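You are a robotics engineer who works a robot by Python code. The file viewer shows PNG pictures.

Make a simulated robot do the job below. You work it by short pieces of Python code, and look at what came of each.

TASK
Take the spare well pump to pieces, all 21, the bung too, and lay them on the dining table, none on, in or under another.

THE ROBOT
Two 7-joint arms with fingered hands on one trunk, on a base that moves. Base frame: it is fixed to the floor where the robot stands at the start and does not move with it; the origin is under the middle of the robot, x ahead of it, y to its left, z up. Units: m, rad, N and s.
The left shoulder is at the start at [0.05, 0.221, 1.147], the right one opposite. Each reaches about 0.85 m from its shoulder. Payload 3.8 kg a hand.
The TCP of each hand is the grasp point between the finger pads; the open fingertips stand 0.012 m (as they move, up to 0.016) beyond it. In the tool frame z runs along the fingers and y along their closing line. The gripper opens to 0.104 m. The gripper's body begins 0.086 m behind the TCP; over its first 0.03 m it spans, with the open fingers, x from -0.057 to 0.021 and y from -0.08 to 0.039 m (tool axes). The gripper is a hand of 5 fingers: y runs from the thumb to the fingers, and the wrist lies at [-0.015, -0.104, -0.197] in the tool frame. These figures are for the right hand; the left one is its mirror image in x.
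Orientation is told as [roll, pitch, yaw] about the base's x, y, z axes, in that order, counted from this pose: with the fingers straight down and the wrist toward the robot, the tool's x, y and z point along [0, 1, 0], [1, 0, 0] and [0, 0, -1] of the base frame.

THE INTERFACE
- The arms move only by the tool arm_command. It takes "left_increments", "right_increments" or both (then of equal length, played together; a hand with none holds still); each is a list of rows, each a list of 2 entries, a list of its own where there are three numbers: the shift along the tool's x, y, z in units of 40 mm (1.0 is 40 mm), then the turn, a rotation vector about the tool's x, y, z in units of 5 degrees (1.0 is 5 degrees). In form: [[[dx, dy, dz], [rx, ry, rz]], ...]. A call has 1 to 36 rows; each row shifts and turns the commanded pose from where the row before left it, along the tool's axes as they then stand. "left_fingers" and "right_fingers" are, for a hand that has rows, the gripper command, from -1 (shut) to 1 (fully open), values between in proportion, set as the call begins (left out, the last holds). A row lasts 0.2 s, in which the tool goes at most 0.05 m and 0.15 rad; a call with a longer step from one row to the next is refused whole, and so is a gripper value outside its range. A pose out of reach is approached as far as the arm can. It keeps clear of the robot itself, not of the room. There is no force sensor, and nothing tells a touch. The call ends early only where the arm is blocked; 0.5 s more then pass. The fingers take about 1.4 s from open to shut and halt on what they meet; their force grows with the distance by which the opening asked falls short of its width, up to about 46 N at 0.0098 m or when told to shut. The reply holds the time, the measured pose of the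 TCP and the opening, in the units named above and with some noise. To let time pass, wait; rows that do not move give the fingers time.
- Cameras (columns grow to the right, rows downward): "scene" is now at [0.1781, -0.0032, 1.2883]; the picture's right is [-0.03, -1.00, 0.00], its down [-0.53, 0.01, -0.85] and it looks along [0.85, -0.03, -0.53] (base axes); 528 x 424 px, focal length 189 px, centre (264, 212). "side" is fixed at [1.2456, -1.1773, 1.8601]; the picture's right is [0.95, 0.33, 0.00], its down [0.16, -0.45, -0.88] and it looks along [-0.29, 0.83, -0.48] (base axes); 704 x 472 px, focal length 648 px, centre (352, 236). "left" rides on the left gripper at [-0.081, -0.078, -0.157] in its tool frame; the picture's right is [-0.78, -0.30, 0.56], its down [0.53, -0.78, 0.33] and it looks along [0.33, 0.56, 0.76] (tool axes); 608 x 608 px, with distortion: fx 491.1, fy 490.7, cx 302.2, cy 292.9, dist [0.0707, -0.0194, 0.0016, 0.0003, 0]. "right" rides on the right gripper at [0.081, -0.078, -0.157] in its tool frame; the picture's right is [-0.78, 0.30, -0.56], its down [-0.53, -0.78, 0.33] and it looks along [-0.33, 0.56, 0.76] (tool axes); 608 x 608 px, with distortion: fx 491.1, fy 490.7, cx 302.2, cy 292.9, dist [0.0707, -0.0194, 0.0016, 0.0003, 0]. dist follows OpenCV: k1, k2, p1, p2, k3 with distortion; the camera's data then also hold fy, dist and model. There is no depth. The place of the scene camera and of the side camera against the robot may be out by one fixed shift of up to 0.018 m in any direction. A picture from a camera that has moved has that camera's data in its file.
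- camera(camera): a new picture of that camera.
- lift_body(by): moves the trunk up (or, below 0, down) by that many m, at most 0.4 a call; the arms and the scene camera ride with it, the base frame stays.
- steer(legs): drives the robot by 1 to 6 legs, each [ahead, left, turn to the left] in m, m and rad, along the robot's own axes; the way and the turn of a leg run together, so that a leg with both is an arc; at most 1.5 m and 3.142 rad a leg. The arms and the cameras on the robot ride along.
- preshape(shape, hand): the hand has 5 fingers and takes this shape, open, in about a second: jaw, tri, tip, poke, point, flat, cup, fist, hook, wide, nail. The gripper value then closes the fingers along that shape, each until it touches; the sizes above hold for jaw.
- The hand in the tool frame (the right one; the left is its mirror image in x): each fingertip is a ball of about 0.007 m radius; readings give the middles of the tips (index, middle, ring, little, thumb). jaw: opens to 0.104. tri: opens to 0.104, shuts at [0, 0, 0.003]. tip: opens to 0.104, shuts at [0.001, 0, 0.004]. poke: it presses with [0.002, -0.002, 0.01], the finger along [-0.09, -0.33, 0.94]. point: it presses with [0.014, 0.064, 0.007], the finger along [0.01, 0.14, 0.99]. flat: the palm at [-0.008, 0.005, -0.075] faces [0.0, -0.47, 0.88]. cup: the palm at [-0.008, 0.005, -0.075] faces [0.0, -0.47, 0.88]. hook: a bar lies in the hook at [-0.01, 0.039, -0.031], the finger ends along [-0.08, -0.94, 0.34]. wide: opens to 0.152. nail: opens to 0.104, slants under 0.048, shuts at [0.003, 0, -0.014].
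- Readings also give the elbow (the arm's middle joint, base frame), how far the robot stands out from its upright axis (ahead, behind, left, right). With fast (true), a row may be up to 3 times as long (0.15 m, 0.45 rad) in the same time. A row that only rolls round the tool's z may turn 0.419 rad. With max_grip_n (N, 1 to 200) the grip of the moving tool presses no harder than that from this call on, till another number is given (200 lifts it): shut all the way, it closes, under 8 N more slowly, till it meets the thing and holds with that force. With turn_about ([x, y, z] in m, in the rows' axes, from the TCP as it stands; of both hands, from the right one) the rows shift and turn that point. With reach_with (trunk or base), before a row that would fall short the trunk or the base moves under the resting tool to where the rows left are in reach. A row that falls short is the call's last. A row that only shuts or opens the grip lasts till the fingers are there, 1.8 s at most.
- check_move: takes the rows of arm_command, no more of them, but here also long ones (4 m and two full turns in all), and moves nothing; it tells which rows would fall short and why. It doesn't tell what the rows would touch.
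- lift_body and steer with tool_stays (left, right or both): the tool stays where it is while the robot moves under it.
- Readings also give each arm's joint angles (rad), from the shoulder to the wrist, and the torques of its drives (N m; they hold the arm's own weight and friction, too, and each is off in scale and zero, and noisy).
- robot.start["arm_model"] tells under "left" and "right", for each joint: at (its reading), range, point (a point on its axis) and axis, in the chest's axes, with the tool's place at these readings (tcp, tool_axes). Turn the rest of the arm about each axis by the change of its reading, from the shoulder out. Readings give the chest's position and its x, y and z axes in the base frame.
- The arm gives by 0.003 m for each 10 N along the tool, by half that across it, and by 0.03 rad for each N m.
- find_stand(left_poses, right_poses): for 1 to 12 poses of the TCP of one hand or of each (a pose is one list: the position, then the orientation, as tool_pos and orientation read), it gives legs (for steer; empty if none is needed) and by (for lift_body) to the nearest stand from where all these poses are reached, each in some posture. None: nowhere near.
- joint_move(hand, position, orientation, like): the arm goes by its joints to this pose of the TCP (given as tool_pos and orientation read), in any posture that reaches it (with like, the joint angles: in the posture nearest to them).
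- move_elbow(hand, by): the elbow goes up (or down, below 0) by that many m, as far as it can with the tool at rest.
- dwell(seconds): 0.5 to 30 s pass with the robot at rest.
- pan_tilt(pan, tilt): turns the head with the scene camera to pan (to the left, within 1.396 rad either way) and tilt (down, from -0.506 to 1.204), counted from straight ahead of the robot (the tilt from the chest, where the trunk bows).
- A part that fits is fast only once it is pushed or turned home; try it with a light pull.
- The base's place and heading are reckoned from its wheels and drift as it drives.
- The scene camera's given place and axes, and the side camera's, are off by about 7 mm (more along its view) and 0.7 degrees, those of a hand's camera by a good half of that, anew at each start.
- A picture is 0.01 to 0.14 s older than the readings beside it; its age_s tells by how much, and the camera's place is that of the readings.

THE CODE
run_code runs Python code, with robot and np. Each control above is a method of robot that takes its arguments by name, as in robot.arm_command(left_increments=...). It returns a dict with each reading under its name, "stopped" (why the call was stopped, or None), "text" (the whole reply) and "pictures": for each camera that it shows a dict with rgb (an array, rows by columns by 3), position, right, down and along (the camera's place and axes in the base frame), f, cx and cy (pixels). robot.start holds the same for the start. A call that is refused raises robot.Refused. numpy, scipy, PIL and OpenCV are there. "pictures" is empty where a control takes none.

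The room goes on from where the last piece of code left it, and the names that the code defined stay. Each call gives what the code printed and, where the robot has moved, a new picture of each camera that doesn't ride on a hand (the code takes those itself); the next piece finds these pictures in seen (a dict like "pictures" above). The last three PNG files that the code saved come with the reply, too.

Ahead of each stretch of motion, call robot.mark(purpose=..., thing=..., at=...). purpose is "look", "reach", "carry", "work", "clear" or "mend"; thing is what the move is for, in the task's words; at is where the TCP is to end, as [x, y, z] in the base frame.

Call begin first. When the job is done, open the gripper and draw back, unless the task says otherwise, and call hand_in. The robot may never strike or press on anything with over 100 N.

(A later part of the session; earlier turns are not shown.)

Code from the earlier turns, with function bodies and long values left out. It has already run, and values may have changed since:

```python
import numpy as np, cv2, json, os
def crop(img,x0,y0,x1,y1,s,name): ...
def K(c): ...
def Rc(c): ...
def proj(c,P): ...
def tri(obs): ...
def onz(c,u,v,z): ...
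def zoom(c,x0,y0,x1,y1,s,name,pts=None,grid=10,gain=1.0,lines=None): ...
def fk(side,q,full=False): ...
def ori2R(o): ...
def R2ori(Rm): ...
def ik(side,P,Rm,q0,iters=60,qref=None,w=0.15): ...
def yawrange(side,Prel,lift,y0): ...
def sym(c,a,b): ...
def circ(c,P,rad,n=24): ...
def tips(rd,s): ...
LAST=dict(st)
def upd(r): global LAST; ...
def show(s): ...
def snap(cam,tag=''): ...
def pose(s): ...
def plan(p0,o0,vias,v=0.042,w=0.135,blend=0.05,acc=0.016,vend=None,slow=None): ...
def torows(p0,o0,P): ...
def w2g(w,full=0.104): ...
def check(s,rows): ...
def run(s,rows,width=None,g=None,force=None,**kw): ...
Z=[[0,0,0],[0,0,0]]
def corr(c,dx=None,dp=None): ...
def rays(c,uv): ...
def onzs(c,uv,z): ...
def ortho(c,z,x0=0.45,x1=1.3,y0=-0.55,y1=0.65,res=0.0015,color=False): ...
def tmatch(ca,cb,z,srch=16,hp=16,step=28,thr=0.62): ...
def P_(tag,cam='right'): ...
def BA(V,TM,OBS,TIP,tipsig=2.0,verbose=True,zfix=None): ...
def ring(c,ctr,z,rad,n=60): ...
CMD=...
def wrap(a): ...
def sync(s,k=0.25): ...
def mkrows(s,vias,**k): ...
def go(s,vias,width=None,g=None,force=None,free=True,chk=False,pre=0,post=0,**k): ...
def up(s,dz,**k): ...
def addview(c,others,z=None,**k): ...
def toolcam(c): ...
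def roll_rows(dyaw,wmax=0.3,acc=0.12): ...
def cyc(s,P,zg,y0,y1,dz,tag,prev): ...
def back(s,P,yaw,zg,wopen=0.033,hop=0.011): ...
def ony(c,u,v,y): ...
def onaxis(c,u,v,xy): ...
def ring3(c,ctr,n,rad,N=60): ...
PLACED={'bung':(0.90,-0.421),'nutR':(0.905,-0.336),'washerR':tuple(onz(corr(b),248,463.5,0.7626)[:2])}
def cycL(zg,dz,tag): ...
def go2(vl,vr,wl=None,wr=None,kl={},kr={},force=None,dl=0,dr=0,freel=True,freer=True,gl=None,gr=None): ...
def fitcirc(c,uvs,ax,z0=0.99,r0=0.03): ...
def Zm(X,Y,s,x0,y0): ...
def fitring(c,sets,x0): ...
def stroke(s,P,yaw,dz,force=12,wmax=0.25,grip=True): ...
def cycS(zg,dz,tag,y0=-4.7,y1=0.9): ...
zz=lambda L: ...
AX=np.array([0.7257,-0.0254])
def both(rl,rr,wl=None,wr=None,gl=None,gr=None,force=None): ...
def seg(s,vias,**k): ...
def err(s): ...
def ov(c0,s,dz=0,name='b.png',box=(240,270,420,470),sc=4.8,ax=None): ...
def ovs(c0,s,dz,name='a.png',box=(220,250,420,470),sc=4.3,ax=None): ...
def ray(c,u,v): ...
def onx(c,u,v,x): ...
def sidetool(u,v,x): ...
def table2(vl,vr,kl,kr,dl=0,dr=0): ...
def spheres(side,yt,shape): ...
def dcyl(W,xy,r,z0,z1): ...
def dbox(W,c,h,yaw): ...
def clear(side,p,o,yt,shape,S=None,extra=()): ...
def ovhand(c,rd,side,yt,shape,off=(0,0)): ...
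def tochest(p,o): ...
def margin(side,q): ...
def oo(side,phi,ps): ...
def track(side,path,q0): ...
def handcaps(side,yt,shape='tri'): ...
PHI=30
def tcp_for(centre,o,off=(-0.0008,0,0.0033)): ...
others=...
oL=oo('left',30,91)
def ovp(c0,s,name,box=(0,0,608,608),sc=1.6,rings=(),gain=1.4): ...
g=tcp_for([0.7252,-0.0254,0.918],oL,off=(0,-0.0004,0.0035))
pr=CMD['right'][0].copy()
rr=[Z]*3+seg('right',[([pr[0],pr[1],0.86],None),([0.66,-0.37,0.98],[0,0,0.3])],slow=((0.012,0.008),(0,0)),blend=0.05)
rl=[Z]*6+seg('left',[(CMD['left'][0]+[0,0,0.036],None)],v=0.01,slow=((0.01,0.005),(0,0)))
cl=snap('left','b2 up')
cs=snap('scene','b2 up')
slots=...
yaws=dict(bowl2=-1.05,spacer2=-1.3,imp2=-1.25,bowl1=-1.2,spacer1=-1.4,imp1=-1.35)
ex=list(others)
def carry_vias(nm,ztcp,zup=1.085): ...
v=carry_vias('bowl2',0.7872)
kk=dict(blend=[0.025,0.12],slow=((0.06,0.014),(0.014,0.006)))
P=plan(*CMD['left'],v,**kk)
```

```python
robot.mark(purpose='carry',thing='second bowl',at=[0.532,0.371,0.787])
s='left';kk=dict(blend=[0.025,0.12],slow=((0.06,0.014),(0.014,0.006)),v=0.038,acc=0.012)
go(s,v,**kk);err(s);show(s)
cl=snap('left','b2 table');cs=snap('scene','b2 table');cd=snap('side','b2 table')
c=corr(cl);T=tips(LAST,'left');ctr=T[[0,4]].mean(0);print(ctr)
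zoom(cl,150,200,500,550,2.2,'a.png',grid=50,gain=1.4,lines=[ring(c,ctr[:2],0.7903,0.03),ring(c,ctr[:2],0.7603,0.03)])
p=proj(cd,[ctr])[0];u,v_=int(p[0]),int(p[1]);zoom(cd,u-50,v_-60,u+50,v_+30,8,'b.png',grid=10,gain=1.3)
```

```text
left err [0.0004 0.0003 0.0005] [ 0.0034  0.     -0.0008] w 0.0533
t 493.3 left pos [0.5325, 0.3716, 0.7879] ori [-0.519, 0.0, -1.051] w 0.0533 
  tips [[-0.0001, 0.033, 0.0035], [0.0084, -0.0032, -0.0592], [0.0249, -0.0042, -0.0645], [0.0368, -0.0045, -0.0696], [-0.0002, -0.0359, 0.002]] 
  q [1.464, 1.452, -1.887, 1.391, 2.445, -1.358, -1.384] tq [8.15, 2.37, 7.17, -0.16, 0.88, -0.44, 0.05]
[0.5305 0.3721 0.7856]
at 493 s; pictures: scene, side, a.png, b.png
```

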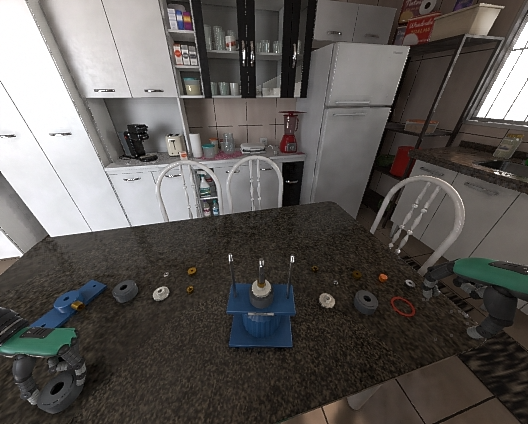

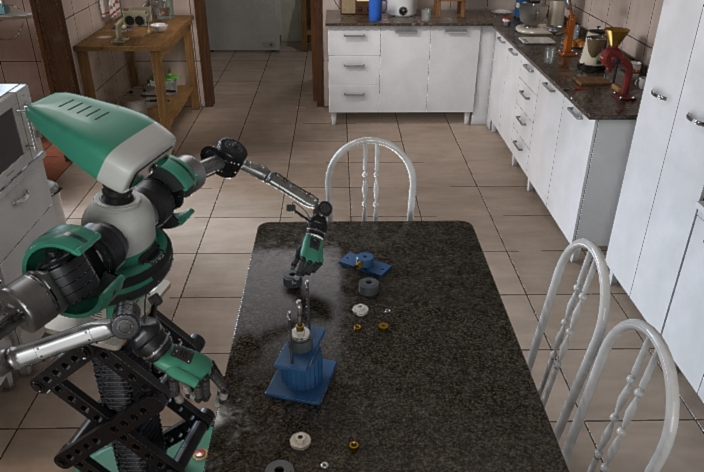

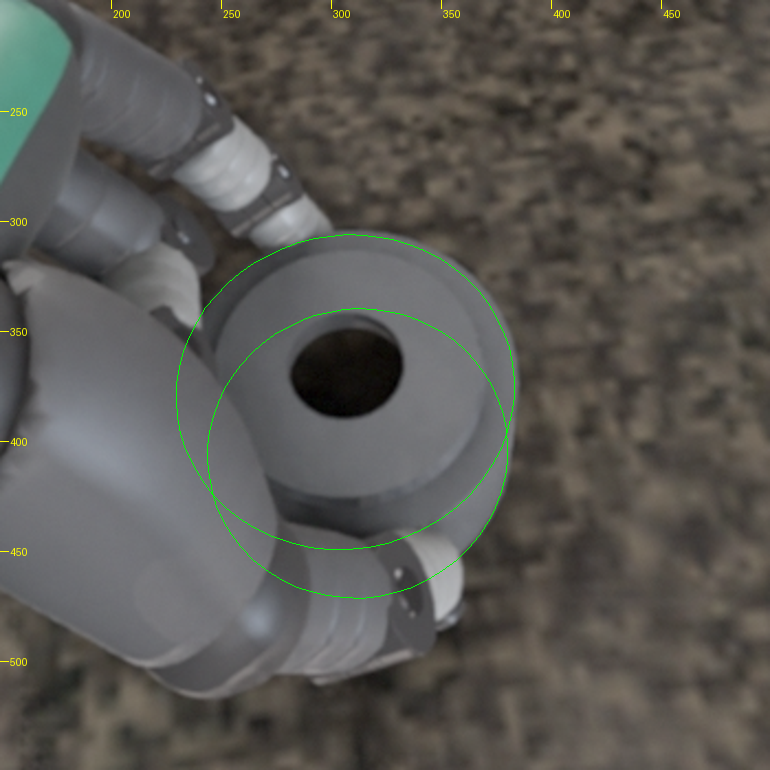

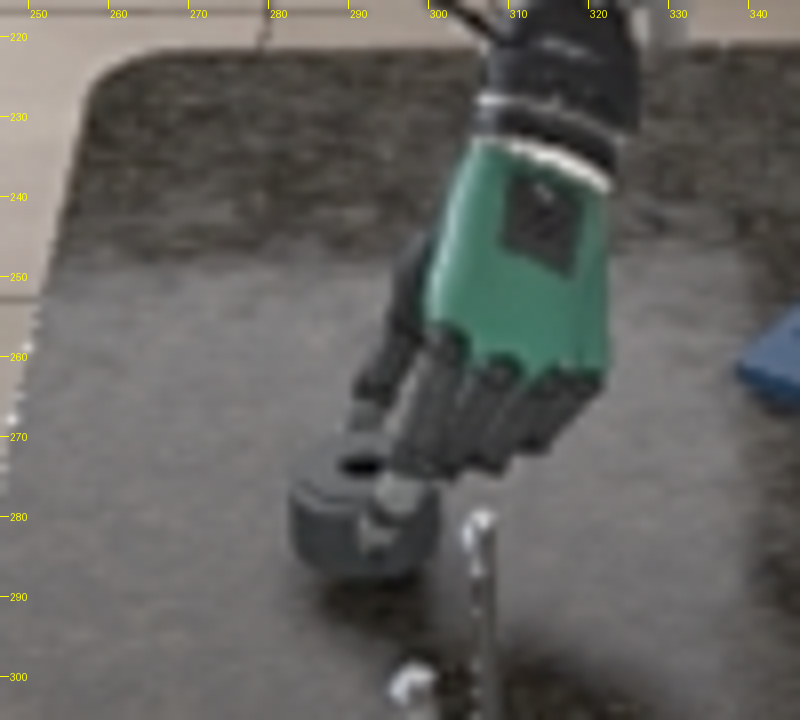

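```python
s='left'
go(s,[(CMD[s][0]+[0,0,-0.0013],None)],free=False)
PLACED['bowl2']=(0.5305,0.372)
AXL=np.array([0.7253,-0.0254]);oL=oo('left',30,91)
def back_over(zc,width,zend=1.045,name=''):
    gg=tcp_for([AXL[0],AXL[1],zc],oL,off=(0,-0.0006,0.0033));p=CMD['left'][0].copy()
    robot.mark(purpose='reach',thing=name,at=gg.round(4).tolist())
    vv=[([p[0],p[1],1.03],None),([gg[0],gg[1],1.085],oL),([gg[0],gg[1],zend],oL)]
    go('left',vv,width=width,pre=3,blend=[0.13,0.03],slow=((0.014,0.009),(0,0)),chk=True);return gg
gg=back_over(0.922,0.072,name='second spacer');err(s);show(s)
sync(s,0.3)
go(s,[(gg,oL)],width=0.032,v=0.022,slow=((0,0),(0.016,0.008)),free=False);err(s);show(s)
cl=snap('left','s2 pre');cs=snap('scene','s2 pre')
ovp(cl,'left','a.png',box=(200,230,430,500),sc=3.4,rings=[(0.927,0.0095),(0.9055,0.0226),(0.8945,0.03)])
zoom(cs,210,210,320,320,8,'b.png',grid=20,gain=1.3)
```

```text
left err [-0.0001 -0.0014  0.0002] [0.0027 0.003  0.0009] w 0.0749
t 499.7 left pos [0.7269, -0.0278, 1.0453] ori [-0.52, 0.004, -1.51] w 0.0749 
  tips [[-0.0006, 0.0419, 0.005], [0.0066, -0.0041, -0.0474], [0.0251, -0.007, -0.0547], [0.0364, -0.0085, -0.062], [-0.0003, -0.0443, 0.0026]] 
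  q [1.796, 0.377, -1.518, 1.129, 2.403, -1.564, -0.649] tq [17.36, 0.18, 7.57, -0.19, 0.85, 0.24, 0.01]
left err [0.0004 0.0002 0.0008] [0.0036 0.004  0.0012] w 0.0304
t 501.8 left pos [0.7274, -0.0257, 0.9257] ori [-0.52, 0.004, -1.51] w 0.0304 
  tips [[-0.0001, 0.0232, 0.0029], [0.0066, -0.0041, -0.0474], [0.0251, -0.007, -0.0547], [0.0361, -0.0076, -0.0618], [-0.0001, -0.0235, 0.0021]] 
  q [1.62, 0.38, -1.604, 1.131, 2.332, -1.422, -0.798] tq [17.85, 0.04, 7.72, 0.37, 0.89, 0.08, 0.07]
[[ 0.7273 -0.0489  0.9231]
 [ 0.7248 -0.0023  0.924 ]] [ 0.7261 -0.0256  0.9236]
at 502 s; pictures: scene, side, a.png, b.png
```

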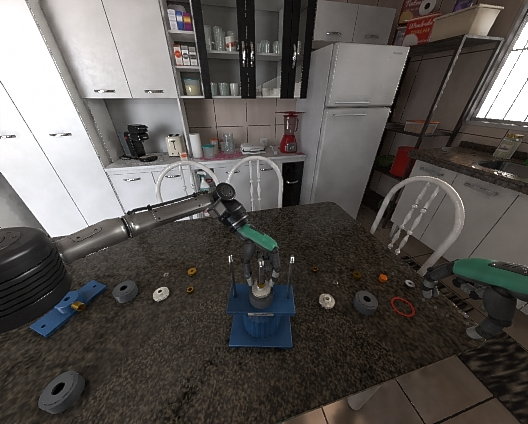

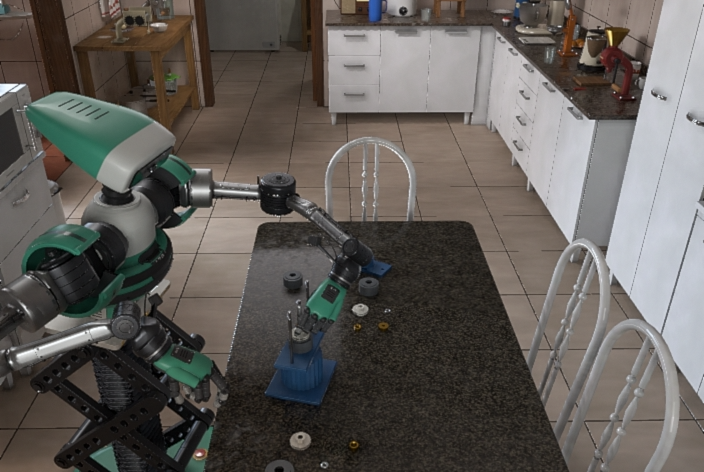

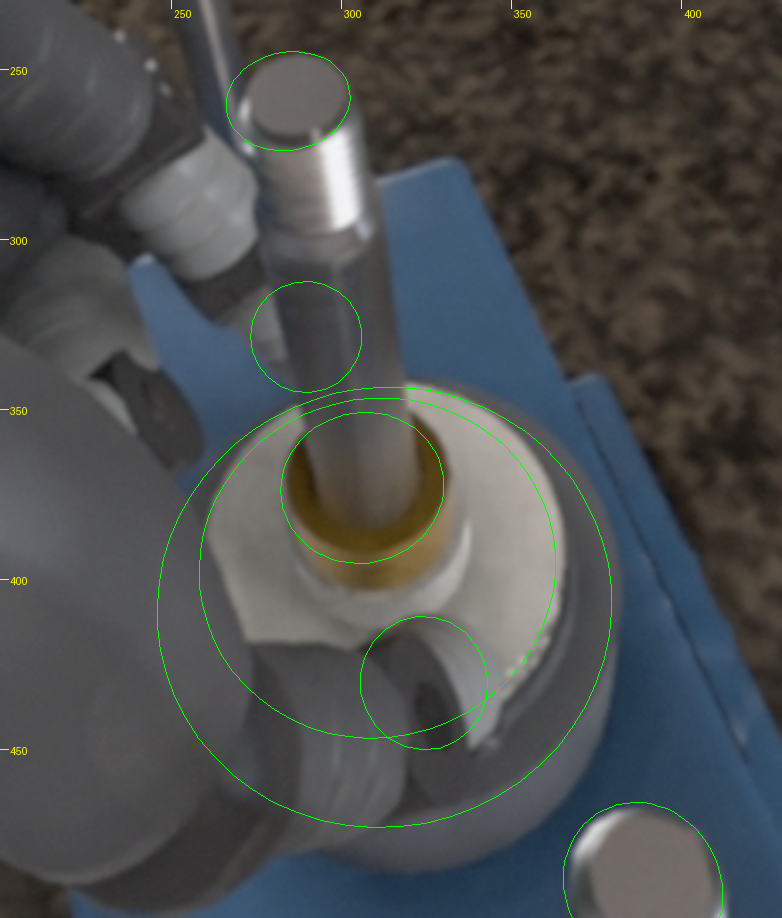

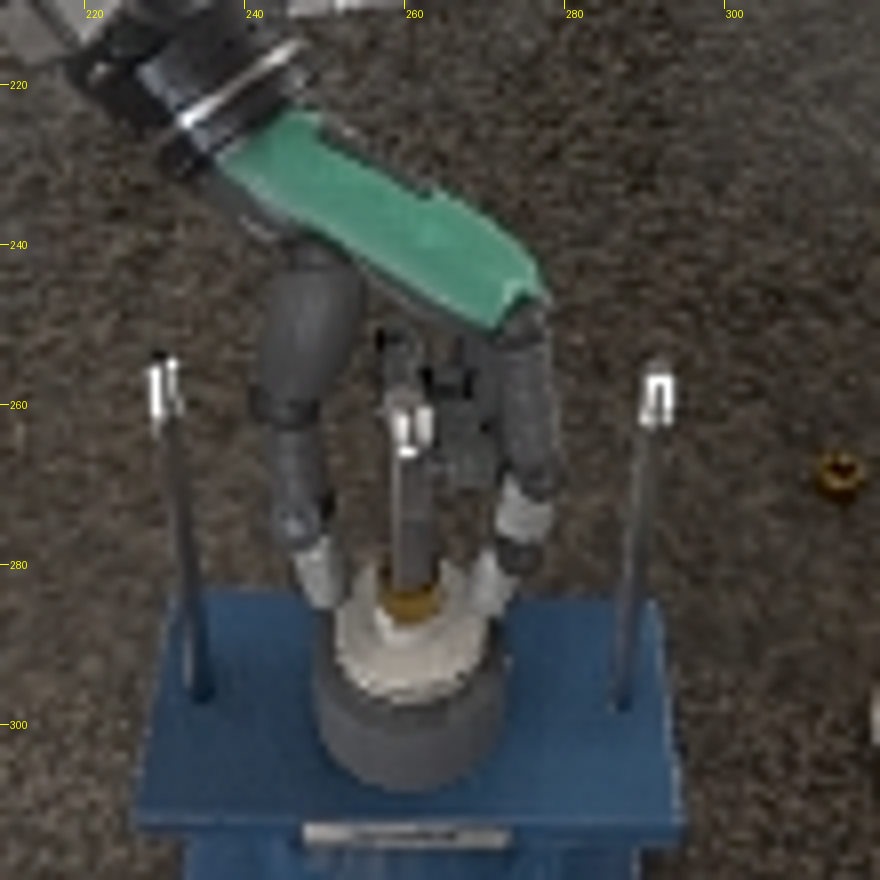

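```python
s='left'
go(s,[(CMD[s][0]+[-0.0005,0,-0.0008],None)],g=-1,force=7,post=5,free=False);err(s);show(s)
zg=LAST['left_tool_pos'][2]
T=tips(LAST,'left');print(T[[0,4]])
assert 0.008<np.linalg.norm(T[0]-T[4])-0.014<0.022
robot.mark(purpose='carry',thing='second spacer',at=[0.542,0.166,0.7712])
up(s,0.03,v=0.012,slow=((0.01,0.006),(0,0)),free=False);err(s);show(s)
cl=snap('left','s2 up');cs=snap('scene','s2 up')
zoom(cl,200,230,430,500,3.0,'a.png',grid=50,gain=1.4)
zoom(cs,210,200,320,320,7,'b.png',grid=20,gain=1.3)
```

```text
left err [-0.0017 -0.0001 -0.0002] [0.0056 0.004  0.0012] w 0.0131
t 504.2 left pos [0.7248, -0.026, 0.9239] ori [-0.518, 0.004, -1.51] w 0.0131 
  tips [[-0.0008, 0.0135, 0.004], [0.0079, -0.0017, -0.0581], [0.0249, -0.0061, -0.0649], [0.0378, -0.0059, -0.0705], [0.0011, -0.0156, 0.004]] 
  q [1.618, 0.382, -1.604, 1.138, 2.33, -1.419, -0.796] tq [17.16, -0.44, 8.05, 0.05, 0.79, 0.18, 0.03]
[[ 0.7229 -0.0396  0.9208]
 [ 0.7228 -0.0105  0.9199]]
left err [ 0.0004 -0.0005 -0.0016] [-0.0044  0.002   0.0002] w 0.0131
t 505.4 left pos [0.7269, -0.0264, 0.9525] ori [-0.528, 0.002, -1.511] w 0.0131 
  tips [[-0.0008, 0.0135, 0.004], [0.0076, -0.0036, -0.0589], [0.0255, -0.0047, -0.0653], [0.0374, -0.0048, -0.0701], [-0.0013, -0.0169, 0.0035]] 
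  q [1.653, 0.384, -1.571, 1.14, 2.339, -1.463, -0.754] tq [17.71, -0.71, 8.31, -0.44, 0.87, 0.32, 0.02]
at 505 s; pictures: scene, side, a.png, b.png
```

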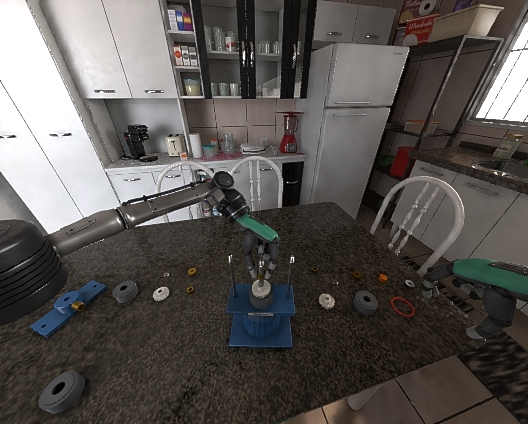

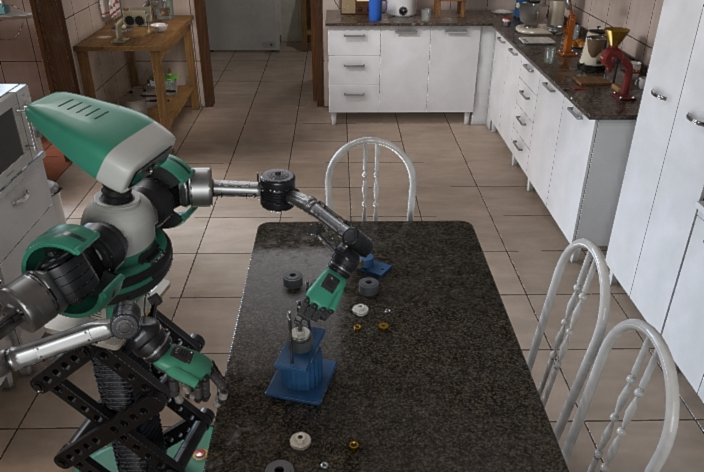

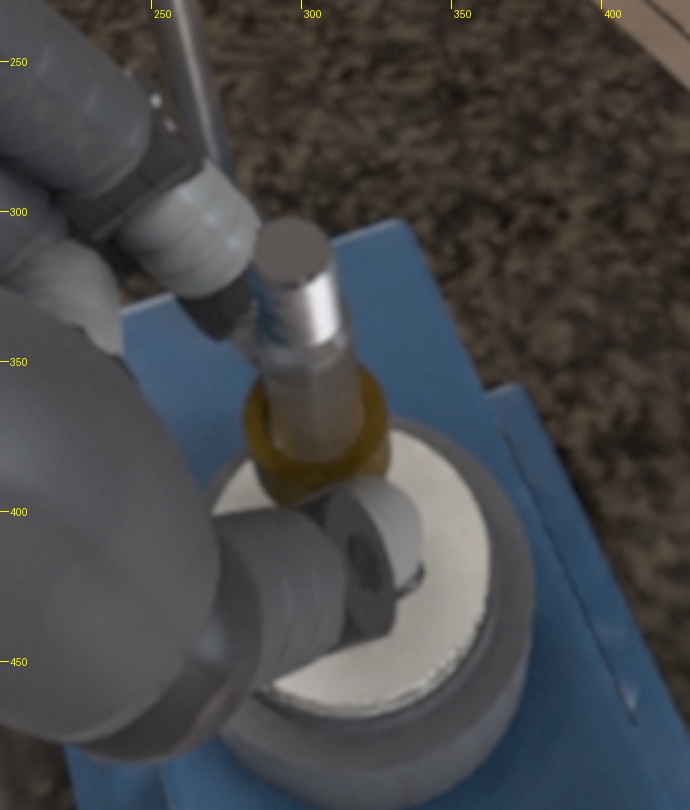

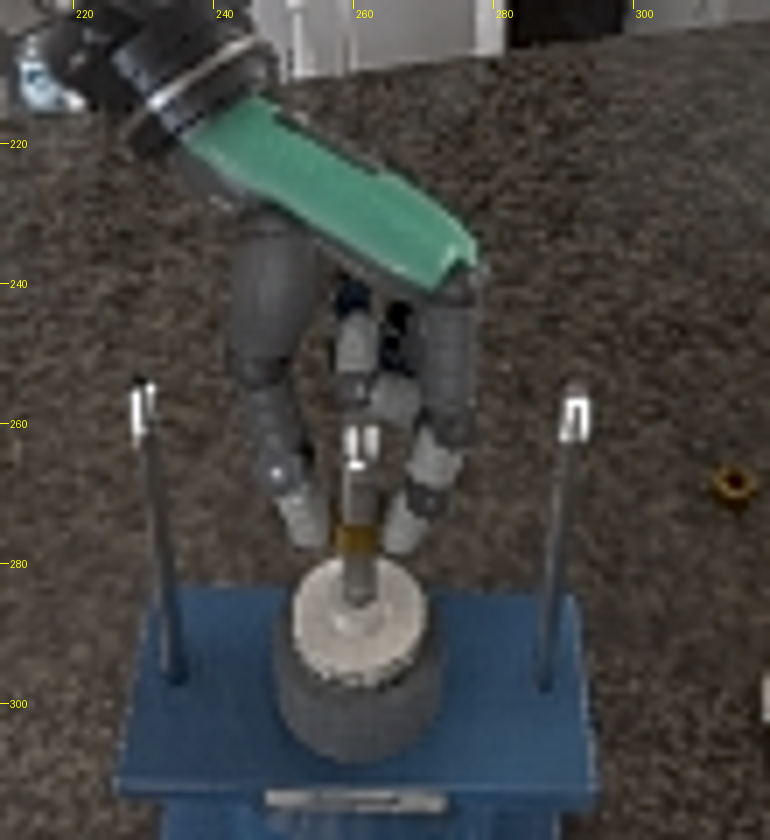

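```python
s='left';sync(s,0.3)
v=carry_vias('spacer2',0.7708,zup=1.07);kk=dict(blend=[0.025,0.1],slow=((0.05,0.014),(0.014,0.006)),v=0.04,acc=0.014)
go(s,v,chk=True,**kk);err(s);show(s)
cl=snap('left','s2 table');cs=snap('scene','s2 table')
c=corr(cl);T=tips(LAST,'left');ctr=T[[0,4]].mean(0);print(ctr)
zoom(cl,200,230,430,500,3.0,'a.png',grid=50,gain=1.4,lines=[ring(c,ctr[:2],0.7725,0.0095),ring(c,ctr[:2],0.7603,0.0095)])
zoom(cs,100,290,230,424,6,'b.png',grid=20,gain=1.3)
```

```text
left err [0.0002 0.0002 0.0012] [-0.0016  0.0033  0.    ] w 0.0134
t 510.2 left pos [0.5425, 0.1659, 0.7724] ori [-0.527, 0.005, -1.3] w 0.0134 
  tips [[-0.0009, 0.0113, 0.0046], [0.0076, -0.0036, -0.0589], [0.0255, -0.0047, -0.0653], [0.0366, -0.0053, -0.0708], [-0.0013, -0.0169, 0.0035]] 
  q [1.333, 1.232, -1.761, 1.808, 2.217, -1.084, -1.035] tq [8.48, 1.85, 5.9, 1.69, 0.43, -0.03, 0.05]
[0.5389 0.1678 0.7695]
at 510 s; pictures: scene, side, a.png, b.png
```

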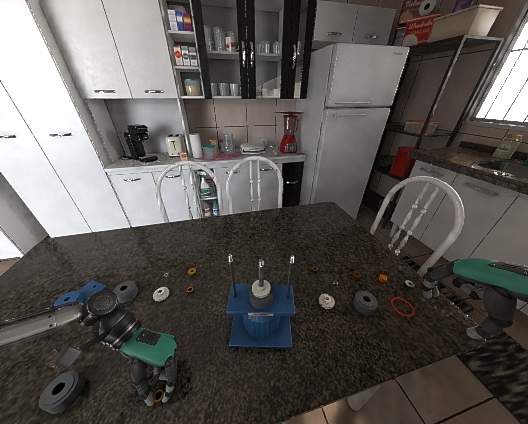

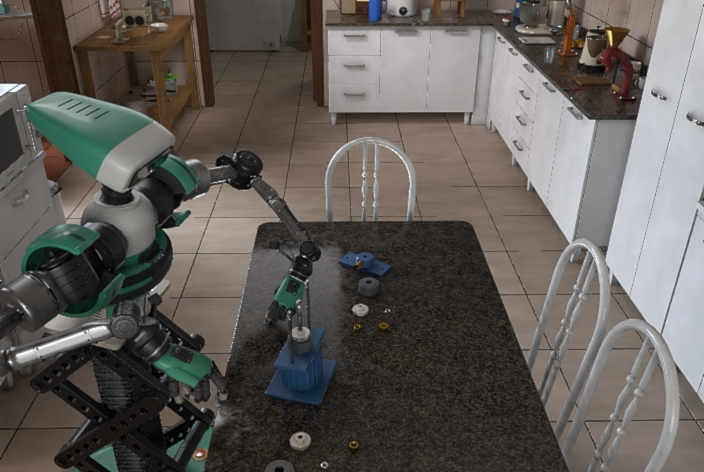

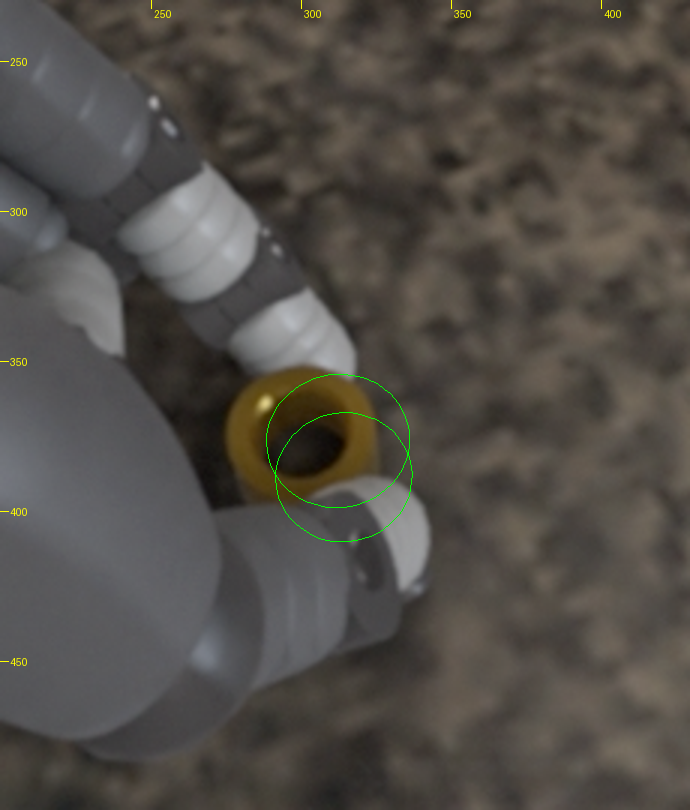

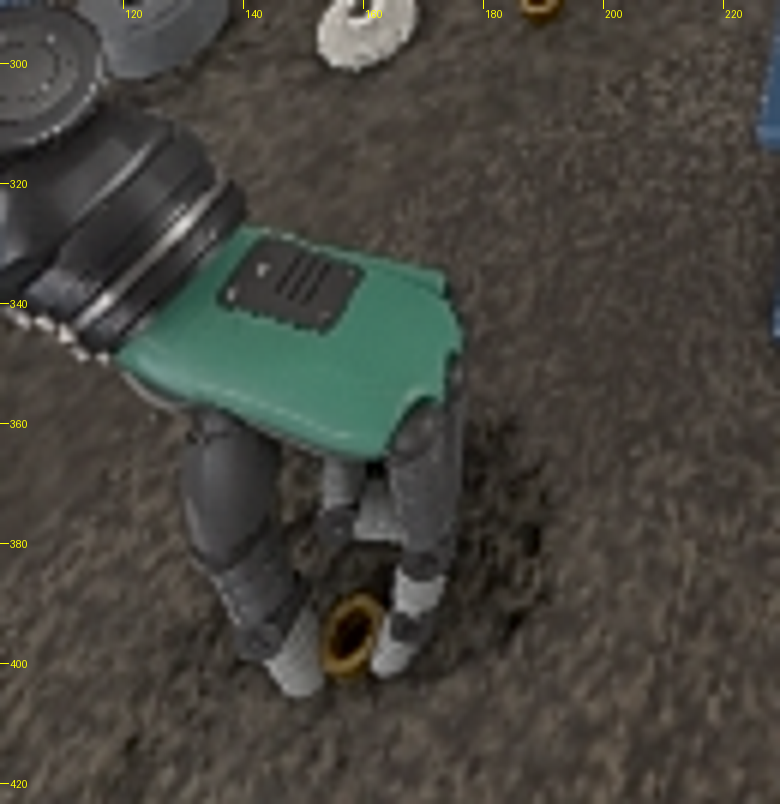

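```python
s='left'
go(s,[(CMD[s][0]+[0,0,-0.001],None)],free=False);err(s)
PLACED['spacer2']=(0.542,0.168)
oL=oo('left',30,91)
gg=back_over(0.9034,0.053,name='second impeller');err(s);show(s)
sync(s,0.3)
go(s,[(gg,oL)],v=0.022,slow=((0,0),(0.02,0.008)),free=False);err(s);show(s)
cl=snap('left','i2 pre');cs=snap('scene','i2 pre')
ovp(cl,'left','a.png',box=(200,200,430,500),sc=3.2,rings=[(0.9137,0.011),(0.9055,0.0226),(0.8945,0.03)])
zoom(cs,230,250,290,310,14,'b.png',grid=10,gain=1.3)
zoom(cs,30,330,230,424,4,'c.png',grid=20,gain=1.3)
```

```text
left err [0.0002 0.0004 0.0021] [-0.0016  0.0053  0.    ] w 0.0135
left err [0.0008 0.0011 0.0002] [0.0012 0.0008 0.0009] w 0.052
t 516.0 left pos [0.728, -0.0244, 1.0452] ori [-0.522, 0.001, -1.51] w 0.052 
  tips [[-0.0002, 0.0325, 0.0034], [0.0087, -0.0035, -0.0475], [0.0254, -0.007, -0.0548], [0.036, -0.0086, -0.0623], [-0.0005, -0.0352, 0.0034]] 
  q [1.78, 0.377, -1.511, 1.124, 2.393, -1.567, -0.656] tq [18.03, 0.22, 7.72, 0.02, 0.9, 0.24, 0.08]
left err [ 0.0001  0.     -0.0011] [0.0036 0.     0.0012] w 0.052
t 518.1 left pos [0.7271, -0.0259, 0.9052] ori [-0.52, 0.0, -1.51] w 0.052 
  tips [[-0.0002, 0.0325, 0.0034], [0.0087, -0.0035, -0.0475], [0.0254, -0.007, -0.0548], [0.036, -0.0086, -0.0623], [-0.0005, -0.0352, 0.0034]] 
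  q [1.587, 0.377, -1.604, 1.122, 2.313, -1.407, -0.82] tq [16.73, -0.91, 7.87, 0.18, 0.84, 0.06, 0.03]
[[ 0.7272 -0.0585  0.9023]
 [ 0.7228  0.0091  0.9025]] [ 0.725  -0.0247  0.9024]
at 518 s; pictures: scene, side, a.png, b.png, c.png
```

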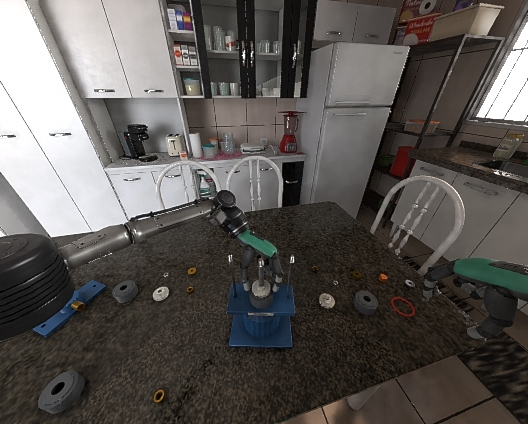

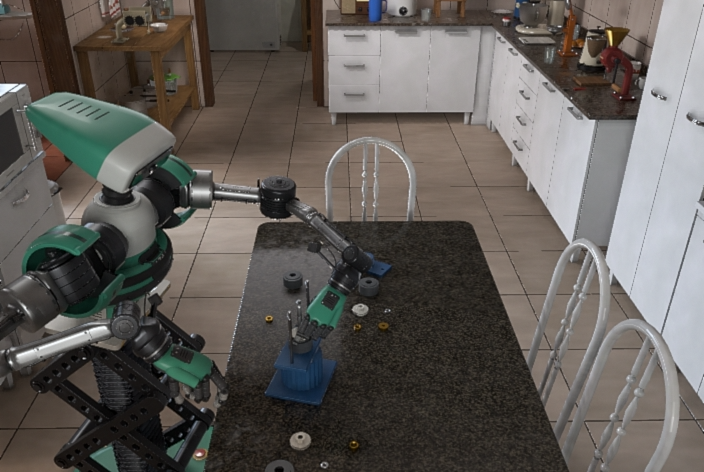

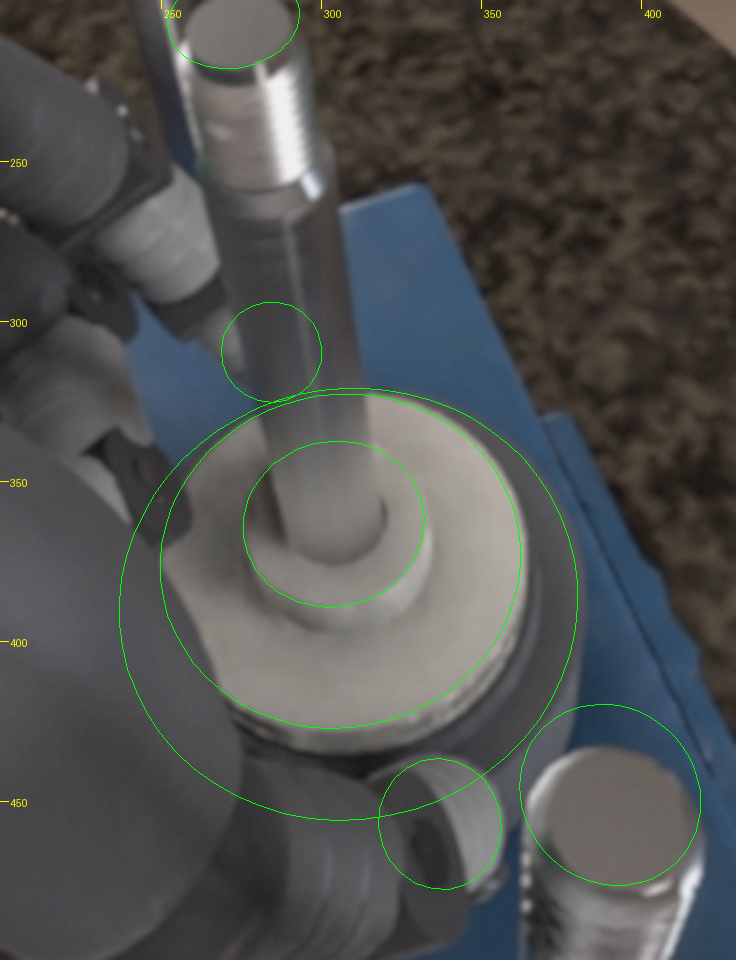

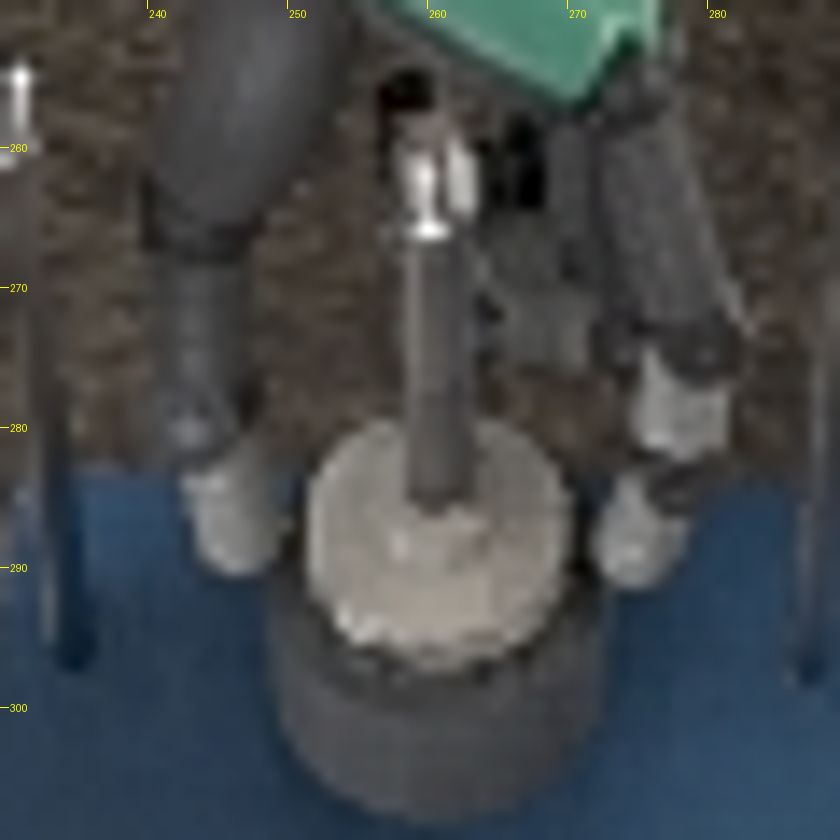

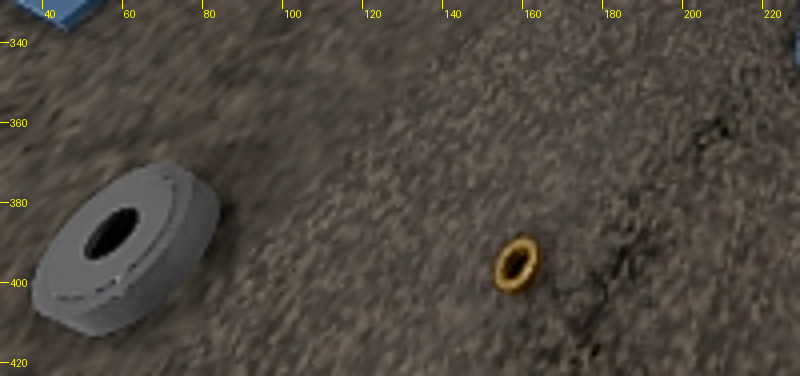

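```python
s='left'
go(s,[(CMD[s][0]+[0,0,0.001],None)],g=-1,force=8,post=5,free=False);err(s);show(s)
zg=LAST['left_tool_pos'][2]
T=tips(LAST,'left');print(T[[0,4]],np.linalg.norm(T[0]-T[4])-0.014)
cl=snap('left','i2 grip');ovp(cl,'left','a.png',box=(200,200,430,500),sc=3.0,rings=[(0.9055,0.0226)])
assert 0.035<np.linalg.norm(T[0]-T[4])-0.014<0.046
robot.mark(purpose='carry',thing='second impeller',at=[0.632,0.351,0.772])
up(s,0.03,v=0.011,slow=((0.01,0.005),(0,0)),free=False);err(s);show(s)
cl=snap('left','i2 up');cs=snap('scene','i2 up')
ovp(cl,'left','b.png',box=(200,200,430,500),sc=3.0,rings=[(0.9055+LAST['left_tool_pos'][2]-zg,0.0226)])
zoom(cs,230,240,290,310,12,'c.png',grid=10,gain=1.3)
```

```text
left err [-0.0006 -0.0016 -0.0004] [0.0036 0.     0.0012] w 0.041
t 519.7 left pos [0.7264, -0.0275, 0.9069] ori [-0.52, 0.0, -1.51] w 0.041 
  tips [[-0.0001, 0.0266, 0.0038], [0.0085, -0.0038, -0.054], [0.0244, -0.0077, -0.0619], [0.0362, -0.0065, -0.0682], [0.001, -0.0289, 0.003]] 
  q [1.588, 0.377, -1.604, 1.122, 2.313, -1.407, -0.819] tq [17.19, -0.15, 7.93, 0.82, 0.88, 0.0, 0.11]
[[ 0.726  -0.0542  0.9037]
 [ 0.724   0.0013  0.9038]] 0.041516664164915375
[[ 0.726  -0.0542  0.9037]
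 [ 0.724   0.0013  0.9038]] [ 0.725  -0.0264  0.9037]
left err [ 0.0002 -0.0005 -0.0002] [-0.0034 -0.001   0.0012] w 0.0409
t 521.2 left pos [0.7272, -0.0264, 0.9371] ori [-0.527, -0.001, -1.51] w 0.0409 
  tips [[-0.0001, 0.0266, 0.0038], [0.0089, -0.0028, -0.0578], [0.0241, -0.0051, -0.0656], [0.0365, -0.0059, -0.0708], [0.001, -0.0289, 0.003]] 
  q [1.635, 0.382, -1.597, 1.133, 2.342, -1.438, -0.784] tq [17.21, -1.05, 8.05, 0.62, 1.01, -0.04, 0.1]
[[ 0.7268 -0.0531  0.9339]
 [ 0.7248  0.0024  0.934 ]] [ 0.7258 -0.0253  0.9339]
at 521 s; pictures: scene, side, a.png, b.png, c.png
```

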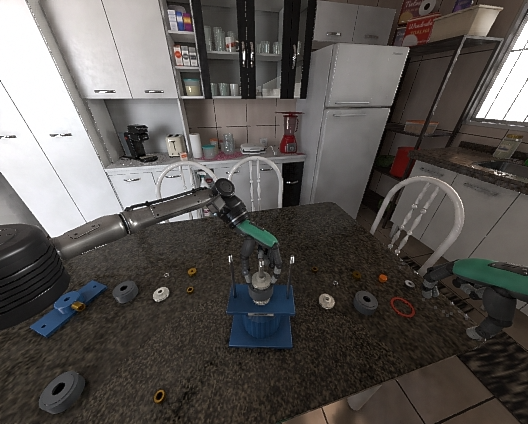

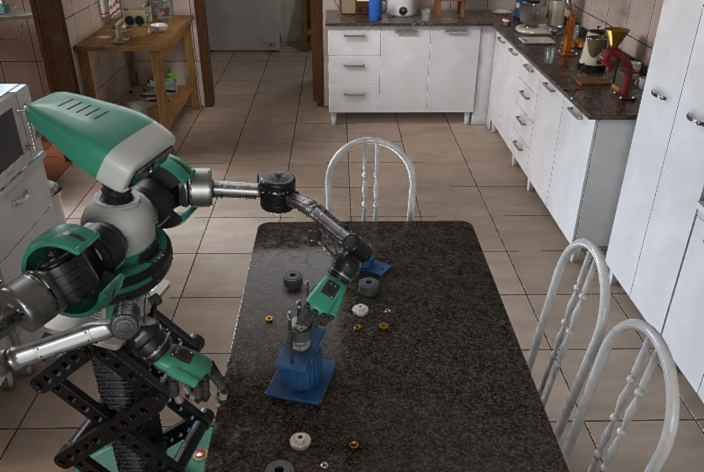

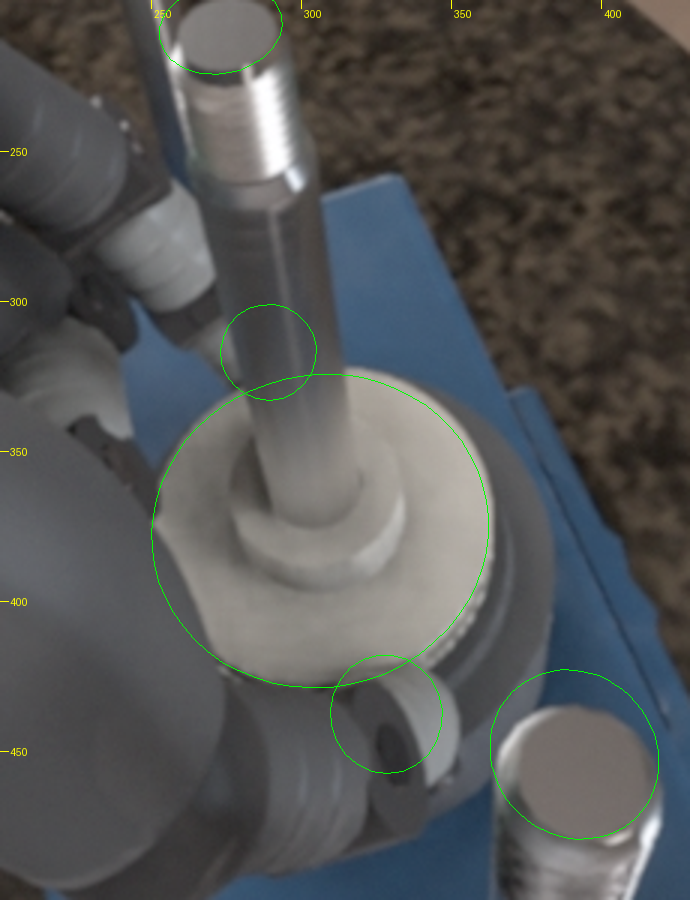

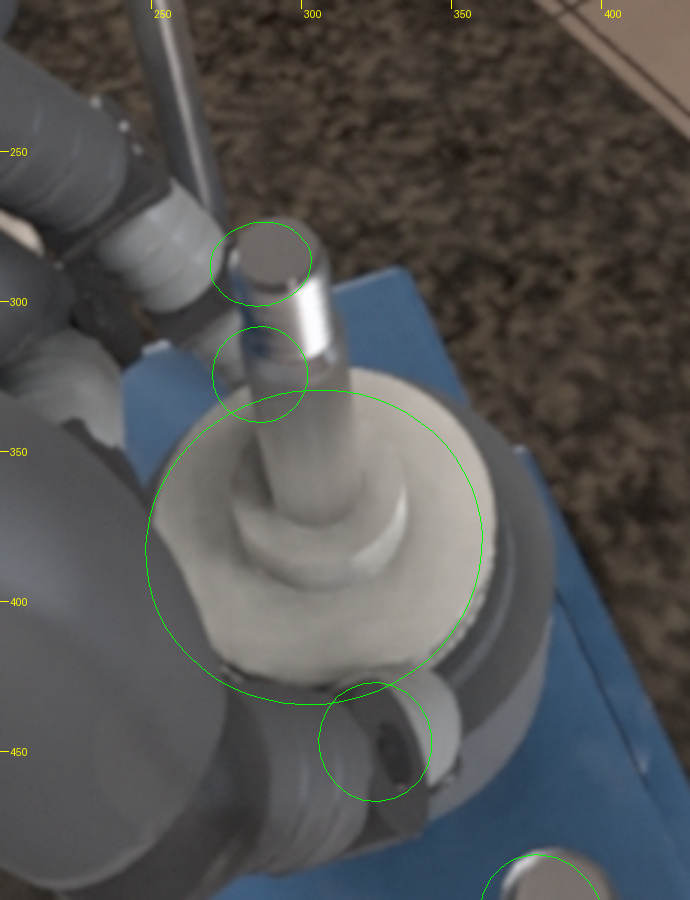

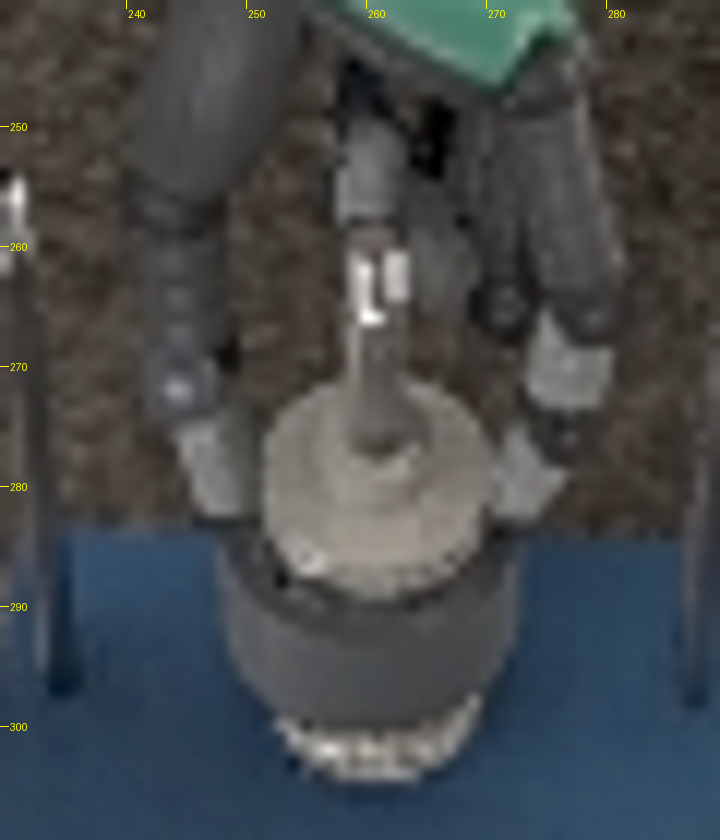

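```python
s='left'
robot.mark(purpose='mend',thing='second impeller and first bowl',at=[0.727,-0.026,0.907])
up(s,-0.0302,v=0.011,slow=((0,0),(0.012,0.004)),free=False);err(s);show(s)
cl=snap('left','i2 back');cs=snap('scene','i2 back');cd=snap('side','i2 back')
ovp(cl,'left','a.png',box=(200,200,430,500),sc=3.0,rings=[(0.9055,0.0226),(0.8945,0.03)])
zoom(cs,230,250,290,310,14,'b.png',grid=10,gain=1.3)
p=proj(cd,[[AX[0],AX[1],0.9]])[0];u,v_=int(p[0]),int(p[1]);zoom(cd,u-35,v_-35,u+30,v_+30,13,'c.png',grid=10,gain=1.3)
```

```text
left err [0.001  0.0002 0.0005] [-0.0034 -0.001   0.0012] w 0.0406
t 522.7 left pos [0.728, -0.0257, 0.9076] ori [-0.527, -0.001, -1.51] w 0.0406 
  tips [[-0.0001, 0.0266, 0.0038], [0.0089, -0.0028, -0.0578], [0.0241, -0.0051, -0.0656], [0.0365, -0.0059, -0.0708], [0.001, -0.0289, 0.003]] 
  q [1.581, 0.37, -1.599, 1.108, 2.313, -1.415, -0.82] tq [17.03, -0.19, 7.86, 0.99, 0.98, 0.05, 0.1]
[[ 0.7276 -0.0524  0.9044]
 [ 0.7256  0.0031  0.9045]] [ 0.7266 -0.0246  0.9044]
at 523 s; pictures: scene, side, a.png, b.png, c.png
```

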